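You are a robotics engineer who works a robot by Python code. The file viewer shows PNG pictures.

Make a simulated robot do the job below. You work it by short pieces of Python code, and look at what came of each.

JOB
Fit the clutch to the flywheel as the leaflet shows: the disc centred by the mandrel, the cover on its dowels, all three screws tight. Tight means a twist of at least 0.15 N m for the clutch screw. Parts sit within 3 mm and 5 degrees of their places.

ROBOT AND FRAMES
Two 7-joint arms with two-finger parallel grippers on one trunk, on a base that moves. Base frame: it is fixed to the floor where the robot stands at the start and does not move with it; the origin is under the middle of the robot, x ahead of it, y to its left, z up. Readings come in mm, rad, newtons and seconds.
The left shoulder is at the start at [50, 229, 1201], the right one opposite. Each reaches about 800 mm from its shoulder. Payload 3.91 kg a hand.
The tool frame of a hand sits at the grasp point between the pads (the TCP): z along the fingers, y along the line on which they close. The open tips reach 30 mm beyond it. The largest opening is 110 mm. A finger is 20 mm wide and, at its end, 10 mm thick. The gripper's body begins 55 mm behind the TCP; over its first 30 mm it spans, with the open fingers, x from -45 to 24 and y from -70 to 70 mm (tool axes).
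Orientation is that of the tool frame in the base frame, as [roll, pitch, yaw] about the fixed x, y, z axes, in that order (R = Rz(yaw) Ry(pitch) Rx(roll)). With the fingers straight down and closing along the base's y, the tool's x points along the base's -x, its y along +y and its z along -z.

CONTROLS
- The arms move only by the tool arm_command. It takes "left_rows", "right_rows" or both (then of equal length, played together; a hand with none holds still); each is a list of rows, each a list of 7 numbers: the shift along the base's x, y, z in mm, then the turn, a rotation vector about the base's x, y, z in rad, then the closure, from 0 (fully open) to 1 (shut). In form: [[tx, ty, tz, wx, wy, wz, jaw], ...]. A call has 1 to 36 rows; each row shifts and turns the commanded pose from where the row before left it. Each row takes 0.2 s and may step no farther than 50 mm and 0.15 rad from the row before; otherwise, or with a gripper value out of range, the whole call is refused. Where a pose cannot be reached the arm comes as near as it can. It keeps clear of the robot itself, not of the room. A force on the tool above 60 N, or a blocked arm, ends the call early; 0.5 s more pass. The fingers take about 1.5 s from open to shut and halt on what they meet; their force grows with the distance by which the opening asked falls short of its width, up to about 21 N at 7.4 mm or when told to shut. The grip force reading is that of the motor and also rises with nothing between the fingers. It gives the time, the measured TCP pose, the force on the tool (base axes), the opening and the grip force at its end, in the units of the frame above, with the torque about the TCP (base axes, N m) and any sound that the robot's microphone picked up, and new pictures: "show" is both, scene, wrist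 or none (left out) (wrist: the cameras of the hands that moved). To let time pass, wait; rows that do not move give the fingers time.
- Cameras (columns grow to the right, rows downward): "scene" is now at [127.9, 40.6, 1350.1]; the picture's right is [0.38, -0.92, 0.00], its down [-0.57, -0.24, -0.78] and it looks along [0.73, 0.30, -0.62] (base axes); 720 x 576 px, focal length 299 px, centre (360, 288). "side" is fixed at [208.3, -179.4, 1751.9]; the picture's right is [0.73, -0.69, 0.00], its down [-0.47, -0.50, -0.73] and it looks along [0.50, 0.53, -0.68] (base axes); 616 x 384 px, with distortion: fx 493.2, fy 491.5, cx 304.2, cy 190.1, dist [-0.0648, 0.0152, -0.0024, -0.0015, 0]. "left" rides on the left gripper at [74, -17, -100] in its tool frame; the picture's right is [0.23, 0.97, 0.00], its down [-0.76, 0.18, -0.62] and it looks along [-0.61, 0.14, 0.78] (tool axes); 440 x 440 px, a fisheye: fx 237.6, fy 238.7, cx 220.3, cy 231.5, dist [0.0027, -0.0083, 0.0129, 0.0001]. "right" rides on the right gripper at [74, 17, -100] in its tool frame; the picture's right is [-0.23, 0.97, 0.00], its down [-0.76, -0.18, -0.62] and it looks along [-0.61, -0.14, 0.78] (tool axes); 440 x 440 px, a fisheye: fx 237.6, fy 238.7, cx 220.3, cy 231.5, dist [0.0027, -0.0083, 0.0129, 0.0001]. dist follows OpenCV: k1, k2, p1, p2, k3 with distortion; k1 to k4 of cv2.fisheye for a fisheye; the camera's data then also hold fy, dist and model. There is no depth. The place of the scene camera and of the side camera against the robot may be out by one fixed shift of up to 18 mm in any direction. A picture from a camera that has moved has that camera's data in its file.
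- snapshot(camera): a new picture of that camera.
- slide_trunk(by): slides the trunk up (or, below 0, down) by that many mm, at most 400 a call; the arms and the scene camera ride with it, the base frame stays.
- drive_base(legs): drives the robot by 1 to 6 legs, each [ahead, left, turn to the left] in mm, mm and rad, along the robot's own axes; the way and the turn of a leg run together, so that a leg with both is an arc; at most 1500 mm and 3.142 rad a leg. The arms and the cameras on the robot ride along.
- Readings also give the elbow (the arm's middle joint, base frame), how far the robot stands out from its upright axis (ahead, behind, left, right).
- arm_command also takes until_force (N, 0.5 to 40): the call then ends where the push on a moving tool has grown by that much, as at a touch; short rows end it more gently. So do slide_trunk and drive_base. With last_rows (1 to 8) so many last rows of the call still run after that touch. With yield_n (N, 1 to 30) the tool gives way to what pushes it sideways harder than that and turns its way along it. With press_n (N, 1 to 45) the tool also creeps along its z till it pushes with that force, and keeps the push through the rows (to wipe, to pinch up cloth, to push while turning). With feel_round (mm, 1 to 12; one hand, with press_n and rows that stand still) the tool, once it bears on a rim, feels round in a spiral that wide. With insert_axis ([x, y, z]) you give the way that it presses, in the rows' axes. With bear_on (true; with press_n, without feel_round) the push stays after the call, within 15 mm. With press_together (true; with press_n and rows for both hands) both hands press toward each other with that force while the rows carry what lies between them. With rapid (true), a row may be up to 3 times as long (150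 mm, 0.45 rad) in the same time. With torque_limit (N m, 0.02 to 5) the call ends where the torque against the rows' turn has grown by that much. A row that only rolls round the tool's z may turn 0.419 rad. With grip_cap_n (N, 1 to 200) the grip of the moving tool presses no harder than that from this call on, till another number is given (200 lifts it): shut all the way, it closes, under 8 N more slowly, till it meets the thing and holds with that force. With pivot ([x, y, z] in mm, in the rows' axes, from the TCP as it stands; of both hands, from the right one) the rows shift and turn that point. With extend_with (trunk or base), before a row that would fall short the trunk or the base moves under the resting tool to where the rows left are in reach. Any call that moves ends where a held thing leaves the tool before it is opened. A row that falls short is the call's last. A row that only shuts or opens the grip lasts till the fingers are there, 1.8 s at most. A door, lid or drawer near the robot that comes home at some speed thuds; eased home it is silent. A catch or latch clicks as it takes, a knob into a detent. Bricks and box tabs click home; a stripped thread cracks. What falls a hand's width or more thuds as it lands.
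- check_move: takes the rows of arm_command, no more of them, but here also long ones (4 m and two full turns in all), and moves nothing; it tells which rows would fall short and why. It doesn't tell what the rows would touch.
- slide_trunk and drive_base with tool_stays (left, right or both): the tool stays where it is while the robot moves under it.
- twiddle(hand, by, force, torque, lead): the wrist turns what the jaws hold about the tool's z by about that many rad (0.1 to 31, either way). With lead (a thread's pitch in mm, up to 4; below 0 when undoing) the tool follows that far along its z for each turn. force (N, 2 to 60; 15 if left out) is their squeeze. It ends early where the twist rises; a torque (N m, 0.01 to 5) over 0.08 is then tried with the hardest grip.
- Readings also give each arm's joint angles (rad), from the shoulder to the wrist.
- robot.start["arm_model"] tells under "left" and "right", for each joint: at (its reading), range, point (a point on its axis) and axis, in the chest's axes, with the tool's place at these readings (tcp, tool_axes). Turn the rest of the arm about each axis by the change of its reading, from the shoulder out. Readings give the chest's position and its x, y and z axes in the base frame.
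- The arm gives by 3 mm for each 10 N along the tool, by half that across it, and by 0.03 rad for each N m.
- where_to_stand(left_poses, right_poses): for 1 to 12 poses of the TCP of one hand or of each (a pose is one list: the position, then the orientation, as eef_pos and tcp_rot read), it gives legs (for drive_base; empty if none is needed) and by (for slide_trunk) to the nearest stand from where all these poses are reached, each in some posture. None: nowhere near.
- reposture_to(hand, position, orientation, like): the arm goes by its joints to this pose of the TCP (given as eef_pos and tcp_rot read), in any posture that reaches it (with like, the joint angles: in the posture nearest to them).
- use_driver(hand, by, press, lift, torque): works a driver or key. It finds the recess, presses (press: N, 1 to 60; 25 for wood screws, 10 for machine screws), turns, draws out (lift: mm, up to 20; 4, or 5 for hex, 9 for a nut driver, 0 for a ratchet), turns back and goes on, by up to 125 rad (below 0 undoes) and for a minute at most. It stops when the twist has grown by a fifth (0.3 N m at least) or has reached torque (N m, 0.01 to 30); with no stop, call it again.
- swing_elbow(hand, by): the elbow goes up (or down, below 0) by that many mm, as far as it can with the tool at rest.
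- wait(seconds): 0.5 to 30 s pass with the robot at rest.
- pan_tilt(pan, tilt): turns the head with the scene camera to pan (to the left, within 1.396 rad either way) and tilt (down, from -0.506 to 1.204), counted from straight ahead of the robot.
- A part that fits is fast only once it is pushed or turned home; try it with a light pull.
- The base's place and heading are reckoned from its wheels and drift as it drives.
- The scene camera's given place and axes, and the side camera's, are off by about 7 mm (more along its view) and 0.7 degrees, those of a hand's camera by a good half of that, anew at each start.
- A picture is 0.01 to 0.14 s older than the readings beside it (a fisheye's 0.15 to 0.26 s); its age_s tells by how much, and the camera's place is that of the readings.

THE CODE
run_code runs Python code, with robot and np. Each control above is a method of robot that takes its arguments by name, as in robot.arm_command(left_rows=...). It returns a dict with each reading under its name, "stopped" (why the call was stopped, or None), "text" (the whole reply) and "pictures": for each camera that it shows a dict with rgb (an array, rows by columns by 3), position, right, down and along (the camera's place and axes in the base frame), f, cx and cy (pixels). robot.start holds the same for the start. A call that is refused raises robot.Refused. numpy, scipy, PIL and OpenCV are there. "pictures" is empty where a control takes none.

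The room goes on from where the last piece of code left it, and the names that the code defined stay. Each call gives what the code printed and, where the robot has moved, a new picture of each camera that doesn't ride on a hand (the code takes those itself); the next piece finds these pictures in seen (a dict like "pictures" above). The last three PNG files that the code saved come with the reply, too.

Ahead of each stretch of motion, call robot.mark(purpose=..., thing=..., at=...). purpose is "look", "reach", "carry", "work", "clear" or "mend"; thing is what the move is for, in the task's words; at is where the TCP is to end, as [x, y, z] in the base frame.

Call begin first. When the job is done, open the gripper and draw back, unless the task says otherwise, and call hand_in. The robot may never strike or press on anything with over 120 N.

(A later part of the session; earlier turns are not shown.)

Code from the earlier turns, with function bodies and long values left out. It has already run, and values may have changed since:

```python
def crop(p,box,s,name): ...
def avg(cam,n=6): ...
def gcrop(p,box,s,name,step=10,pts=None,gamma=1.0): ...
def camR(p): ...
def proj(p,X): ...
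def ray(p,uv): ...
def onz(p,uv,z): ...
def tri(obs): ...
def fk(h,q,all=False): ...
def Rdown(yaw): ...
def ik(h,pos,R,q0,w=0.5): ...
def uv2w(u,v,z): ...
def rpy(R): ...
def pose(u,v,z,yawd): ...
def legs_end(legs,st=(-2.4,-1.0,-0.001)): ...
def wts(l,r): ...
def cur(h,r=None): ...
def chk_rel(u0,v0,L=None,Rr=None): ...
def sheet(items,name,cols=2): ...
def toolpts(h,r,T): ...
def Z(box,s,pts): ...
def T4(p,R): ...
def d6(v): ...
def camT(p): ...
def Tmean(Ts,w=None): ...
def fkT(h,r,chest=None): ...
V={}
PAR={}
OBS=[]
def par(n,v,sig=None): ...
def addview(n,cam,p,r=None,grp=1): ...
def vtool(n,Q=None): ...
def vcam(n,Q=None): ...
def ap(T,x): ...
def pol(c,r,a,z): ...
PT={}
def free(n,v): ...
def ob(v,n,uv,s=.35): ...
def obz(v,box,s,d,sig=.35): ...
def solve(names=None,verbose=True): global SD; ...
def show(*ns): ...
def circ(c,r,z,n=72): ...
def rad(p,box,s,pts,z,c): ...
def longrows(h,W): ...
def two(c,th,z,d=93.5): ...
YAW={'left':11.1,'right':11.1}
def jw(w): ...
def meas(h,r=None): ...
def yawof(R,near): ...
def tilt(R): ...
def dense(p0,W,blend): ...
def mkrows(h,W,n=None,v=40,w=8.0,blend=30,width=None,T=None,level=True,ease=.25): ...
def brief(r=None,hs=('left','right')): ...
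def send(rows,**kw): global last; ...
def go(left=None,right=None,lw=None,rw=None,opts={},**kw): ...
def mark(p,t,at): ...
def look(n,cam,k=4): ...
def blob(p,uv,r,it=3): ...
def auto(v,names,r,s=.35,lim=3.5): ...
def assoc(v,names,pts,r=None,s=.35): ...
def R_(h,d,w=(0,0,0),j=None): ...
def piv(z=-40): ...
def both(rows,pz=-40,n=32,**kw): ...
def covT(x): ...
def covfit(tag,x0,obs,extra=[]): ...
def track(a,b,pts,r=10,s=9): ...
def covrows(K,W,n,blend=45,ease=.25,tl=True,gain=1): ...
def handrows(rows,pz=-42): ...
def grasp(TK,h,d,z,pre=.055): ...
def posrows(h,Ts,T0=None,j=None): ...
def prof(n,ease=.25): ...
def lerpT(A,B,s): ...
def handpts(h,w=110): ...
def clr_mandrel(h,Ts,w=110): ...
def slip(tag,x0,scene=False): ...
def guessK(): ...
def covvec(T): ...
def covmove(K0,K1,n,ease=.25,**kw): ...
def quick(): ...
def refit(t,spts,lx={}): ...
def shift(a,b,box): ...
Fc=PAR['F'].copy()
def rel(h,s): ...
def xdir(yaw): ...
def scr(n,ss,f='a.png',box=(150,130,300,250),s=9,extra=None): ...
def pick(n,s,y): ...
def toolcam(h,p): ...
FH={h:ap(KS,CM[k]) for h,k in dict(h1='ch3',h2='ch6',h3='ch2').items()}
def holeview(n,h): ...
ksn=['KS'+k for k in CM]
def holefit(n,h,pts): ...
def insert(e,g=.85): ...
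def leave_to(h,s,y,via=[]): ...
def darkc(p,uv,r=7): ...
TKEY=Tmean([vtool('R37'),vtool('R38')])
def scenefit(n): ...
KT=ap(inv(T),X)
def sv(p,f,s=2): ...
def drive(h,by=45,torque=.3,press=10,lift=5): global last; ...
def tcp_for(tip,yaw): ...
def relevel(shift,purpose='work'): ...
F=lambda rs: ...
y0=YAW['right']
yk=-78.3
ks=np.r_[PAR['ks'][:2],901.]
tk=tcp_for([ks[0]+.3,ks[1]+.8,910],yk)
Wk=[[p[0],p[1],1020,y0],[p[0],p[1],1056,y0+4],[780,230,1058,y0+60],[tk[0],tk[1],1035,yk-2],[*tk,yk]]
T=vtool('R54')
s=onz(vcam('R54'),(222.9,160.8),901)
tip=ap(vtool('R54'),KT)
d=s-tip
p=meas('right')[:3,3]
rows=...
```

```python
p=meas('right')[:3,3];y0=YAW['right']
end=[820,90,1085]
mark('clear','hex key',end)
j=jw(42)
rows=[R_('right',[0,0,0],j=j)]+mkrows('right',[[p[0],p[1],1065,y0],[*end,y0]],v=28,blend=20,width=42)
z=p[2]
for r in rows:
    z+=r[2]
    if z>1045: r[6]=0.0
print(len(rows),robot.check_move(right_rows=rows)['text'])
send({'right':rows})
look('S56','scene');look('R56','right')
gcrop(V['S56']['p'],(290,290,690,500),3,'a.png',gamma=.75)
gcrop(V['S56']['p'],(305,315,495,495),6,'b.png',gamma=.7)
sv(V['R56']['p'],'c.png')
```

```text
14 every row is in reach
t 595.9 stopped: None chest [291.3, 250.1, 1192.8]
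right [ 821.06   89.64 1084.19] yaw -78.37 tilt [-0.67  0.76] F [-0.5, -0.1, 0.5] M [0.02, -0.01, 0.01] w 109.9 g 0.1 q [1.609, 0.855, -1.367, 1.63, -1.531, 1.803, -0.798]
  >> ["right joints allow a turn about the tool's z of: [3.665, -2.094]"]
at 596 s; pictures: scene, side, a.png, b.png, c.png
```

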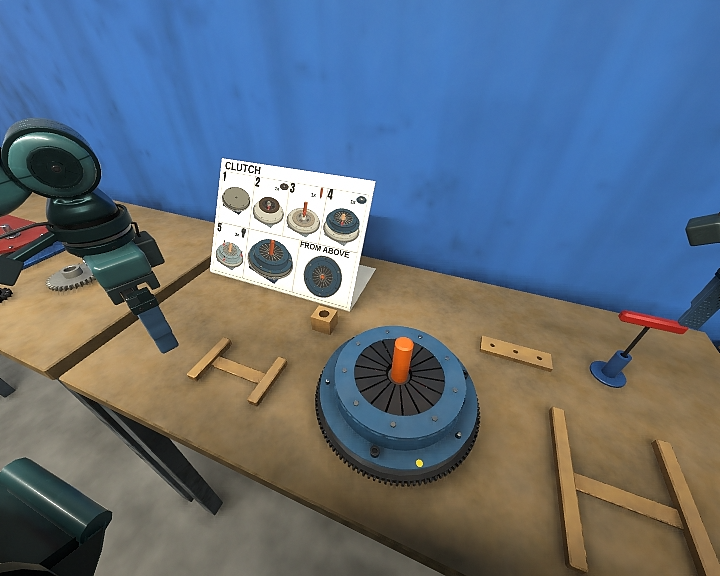

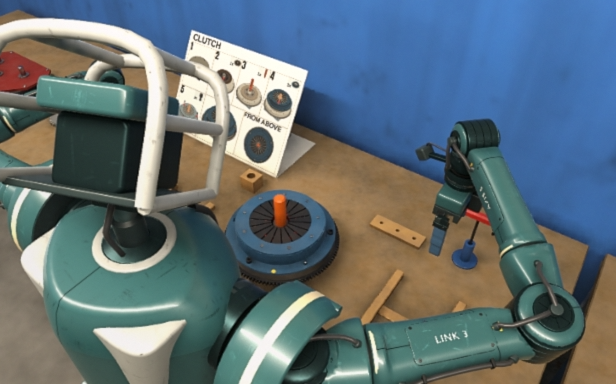

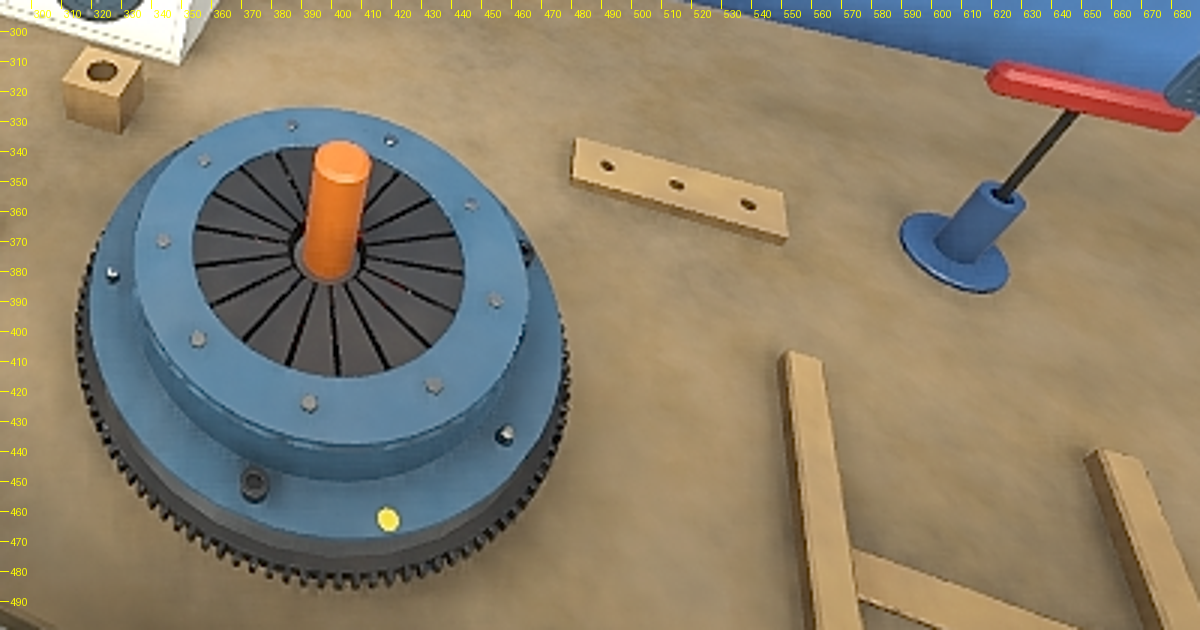

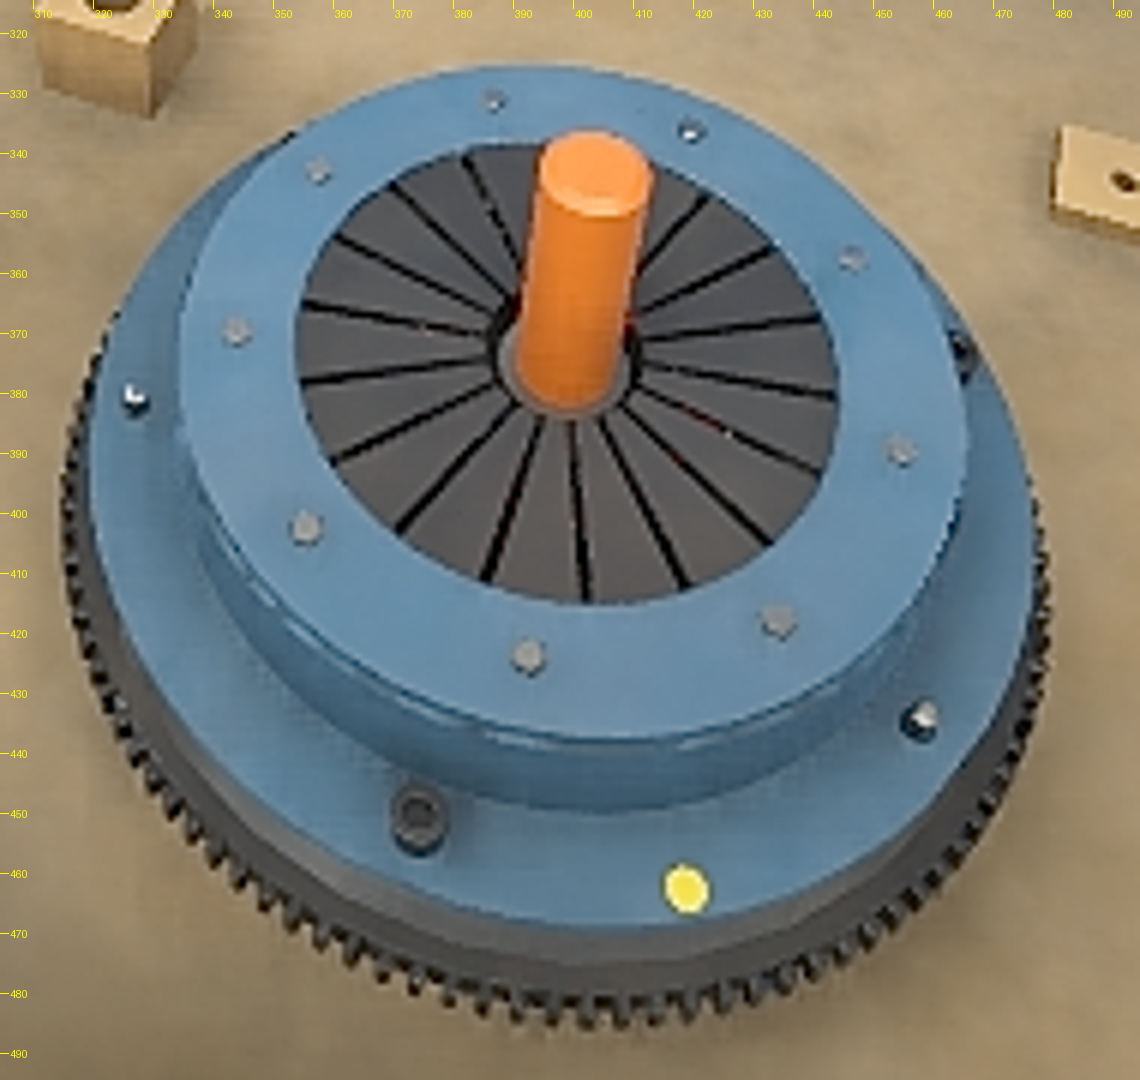

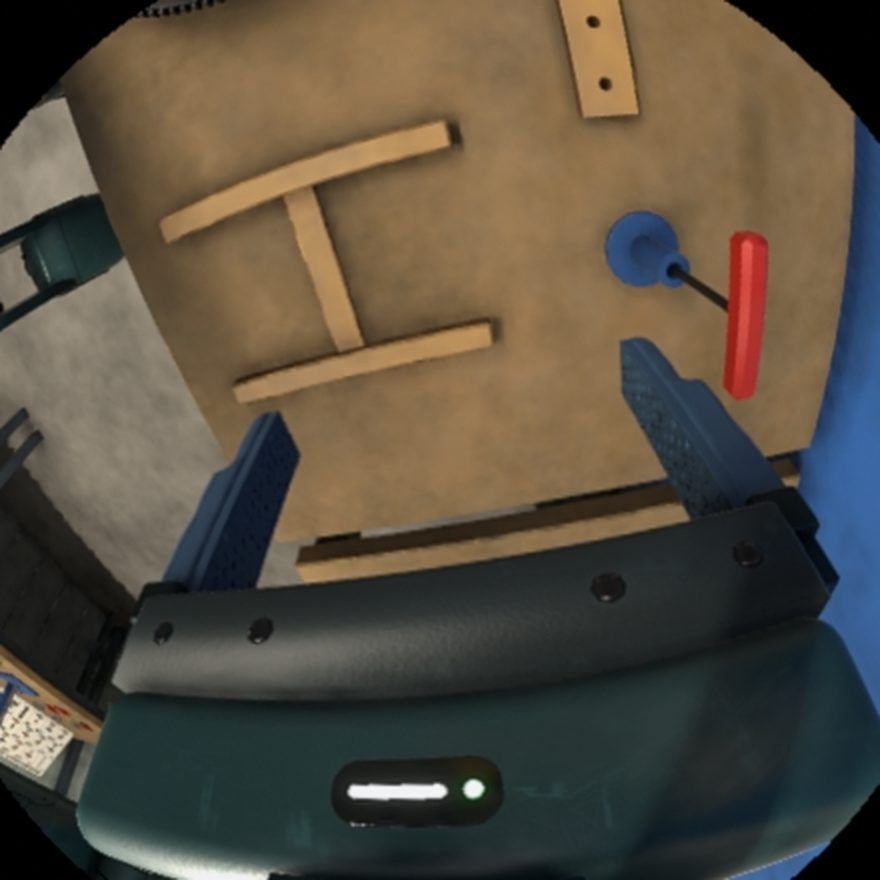

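```python
assoc('S56',ksn[:9]+['KScy'],[(392.8,424.0),(355.7,402.5),(344.0,369.8),(357.7,343.0),(387.0,331.3),(419.7,336.3),(446.7,357.6),(454.8,389.5),(434.3,418.0),(419.0,462.6)])
solve(['v_S56'],False);print(PAR['v_S56'],[(proj(vcam('S56'),[PT[o[1]](PAR)])[0]-o[2]).round(1).tolist() for o in OBS if o[0]=='S56'])
for z in (921,919,917,916): print(z,proj(vcam('S56'),[[*FH['h1'][:2],z]]))
print('mandrel top',proj(vcam('S56'),[[*Fc[:2],1009.5]]))
gcrop(V['S56']['p'],(355,435,395,470),20,'a.png',gamma=.6,pts=proj(vcam('S56'),circ(FH['h1'],6.5,917,16)))
a=np.asarray(V['D0']['p']['rgb'],float);b=np.asarray(avg('side')['rgb'],float)
sv(np.vstack([a,b]),'b.png')
```

```text
[-0.21  0.07 -0.62 -0.08 -0.41 -0.24] [[-0.1, 0.1], [-0.1, 0.3], [-0.0, -0.0], [0.0, -0.1], [-0.3, -0.4], [0.2, -0.2], [-0.0, -0.2], [-0.1, -0.1], [0.2, -0.0], [0.0, 0.4]]
921 [[374.27 449.04]]
919 [[374.2 449.7]]
917 [[374.14 450.36]]
916 [[374.1  450.68]]
mandrel top [[403.25 343.58]]
at 596 s; pictures: a.png, b.png
```

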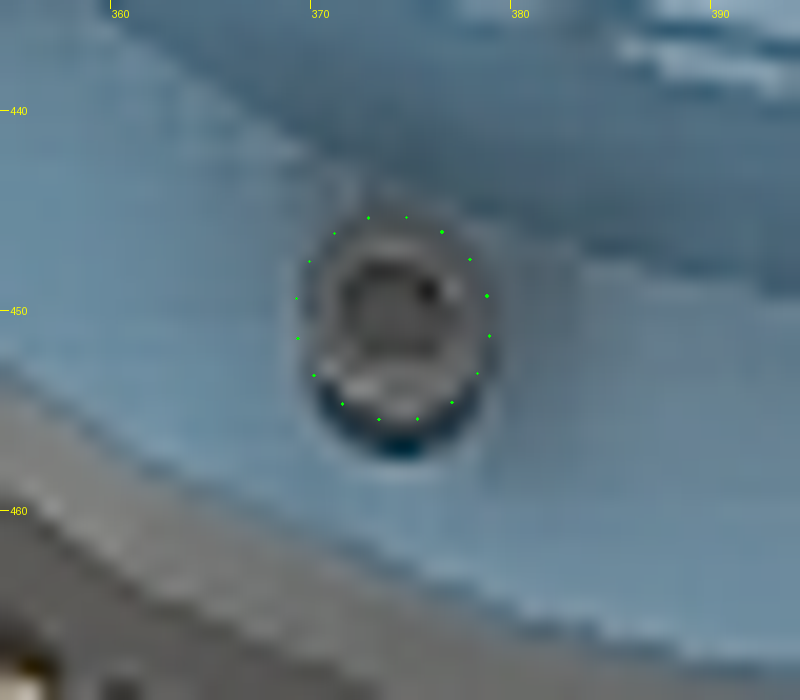

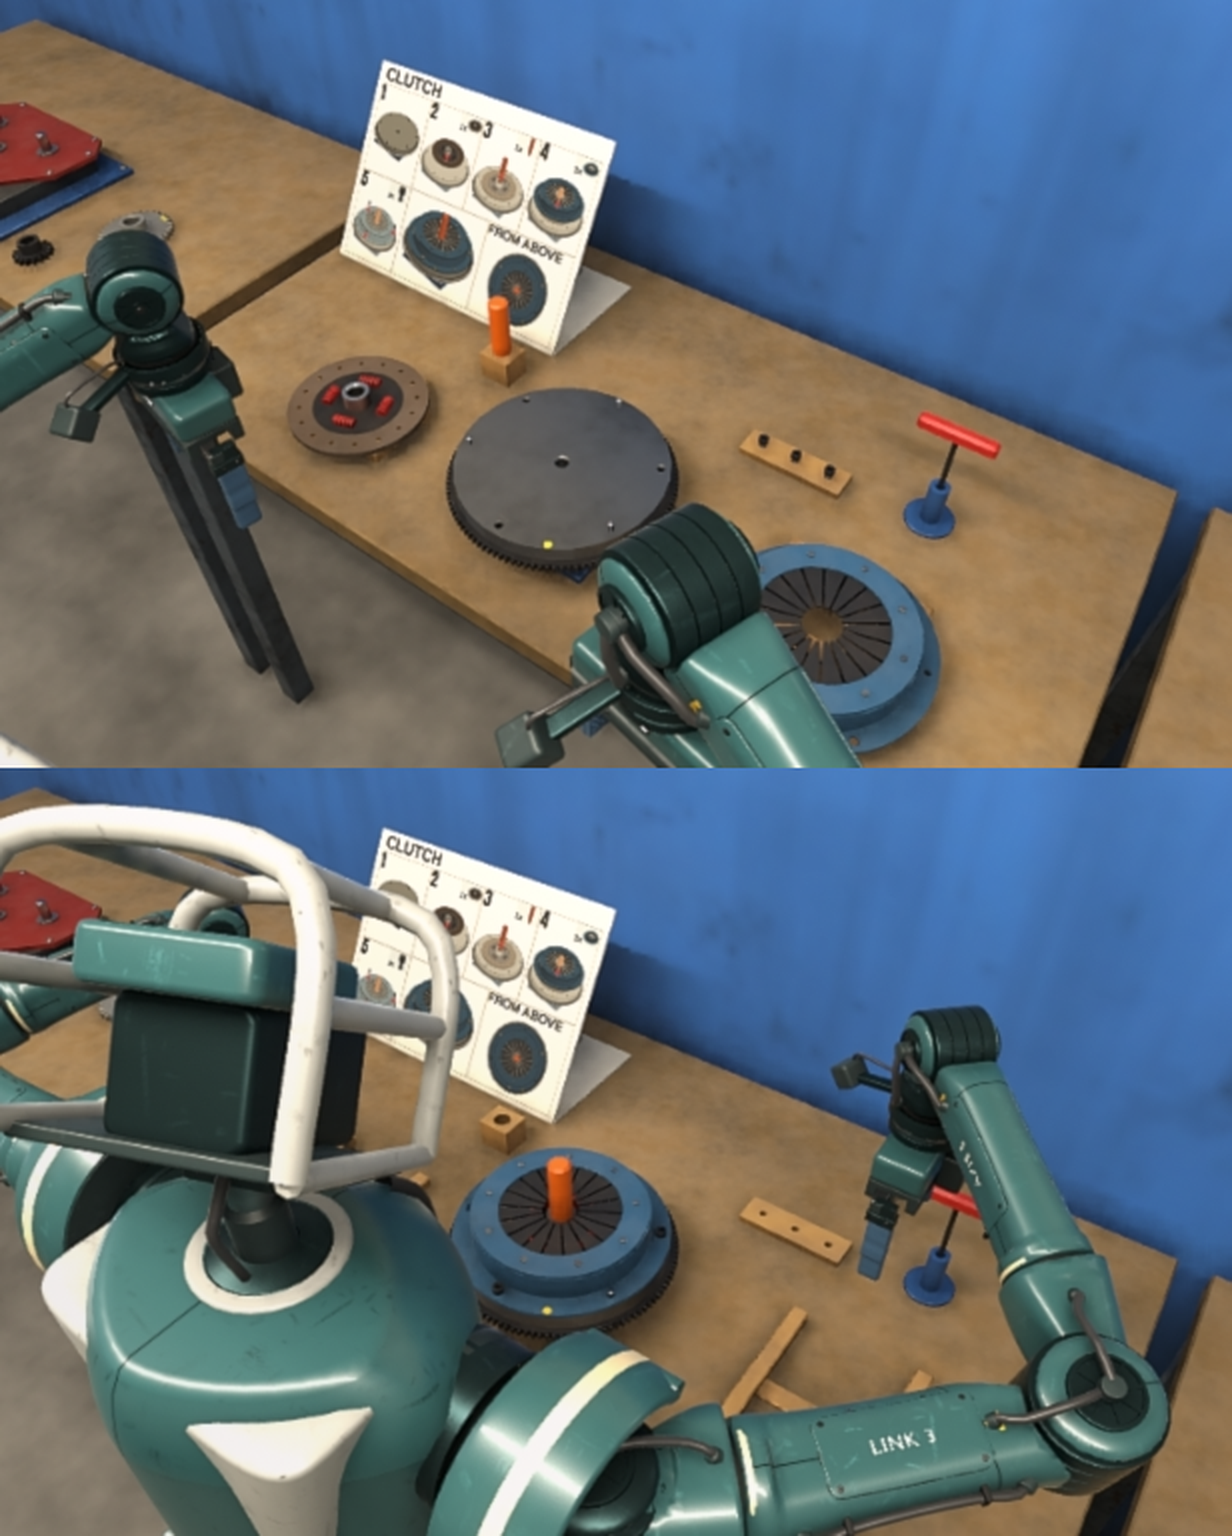

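Request:
hand_in()

```text
Handed in.
```

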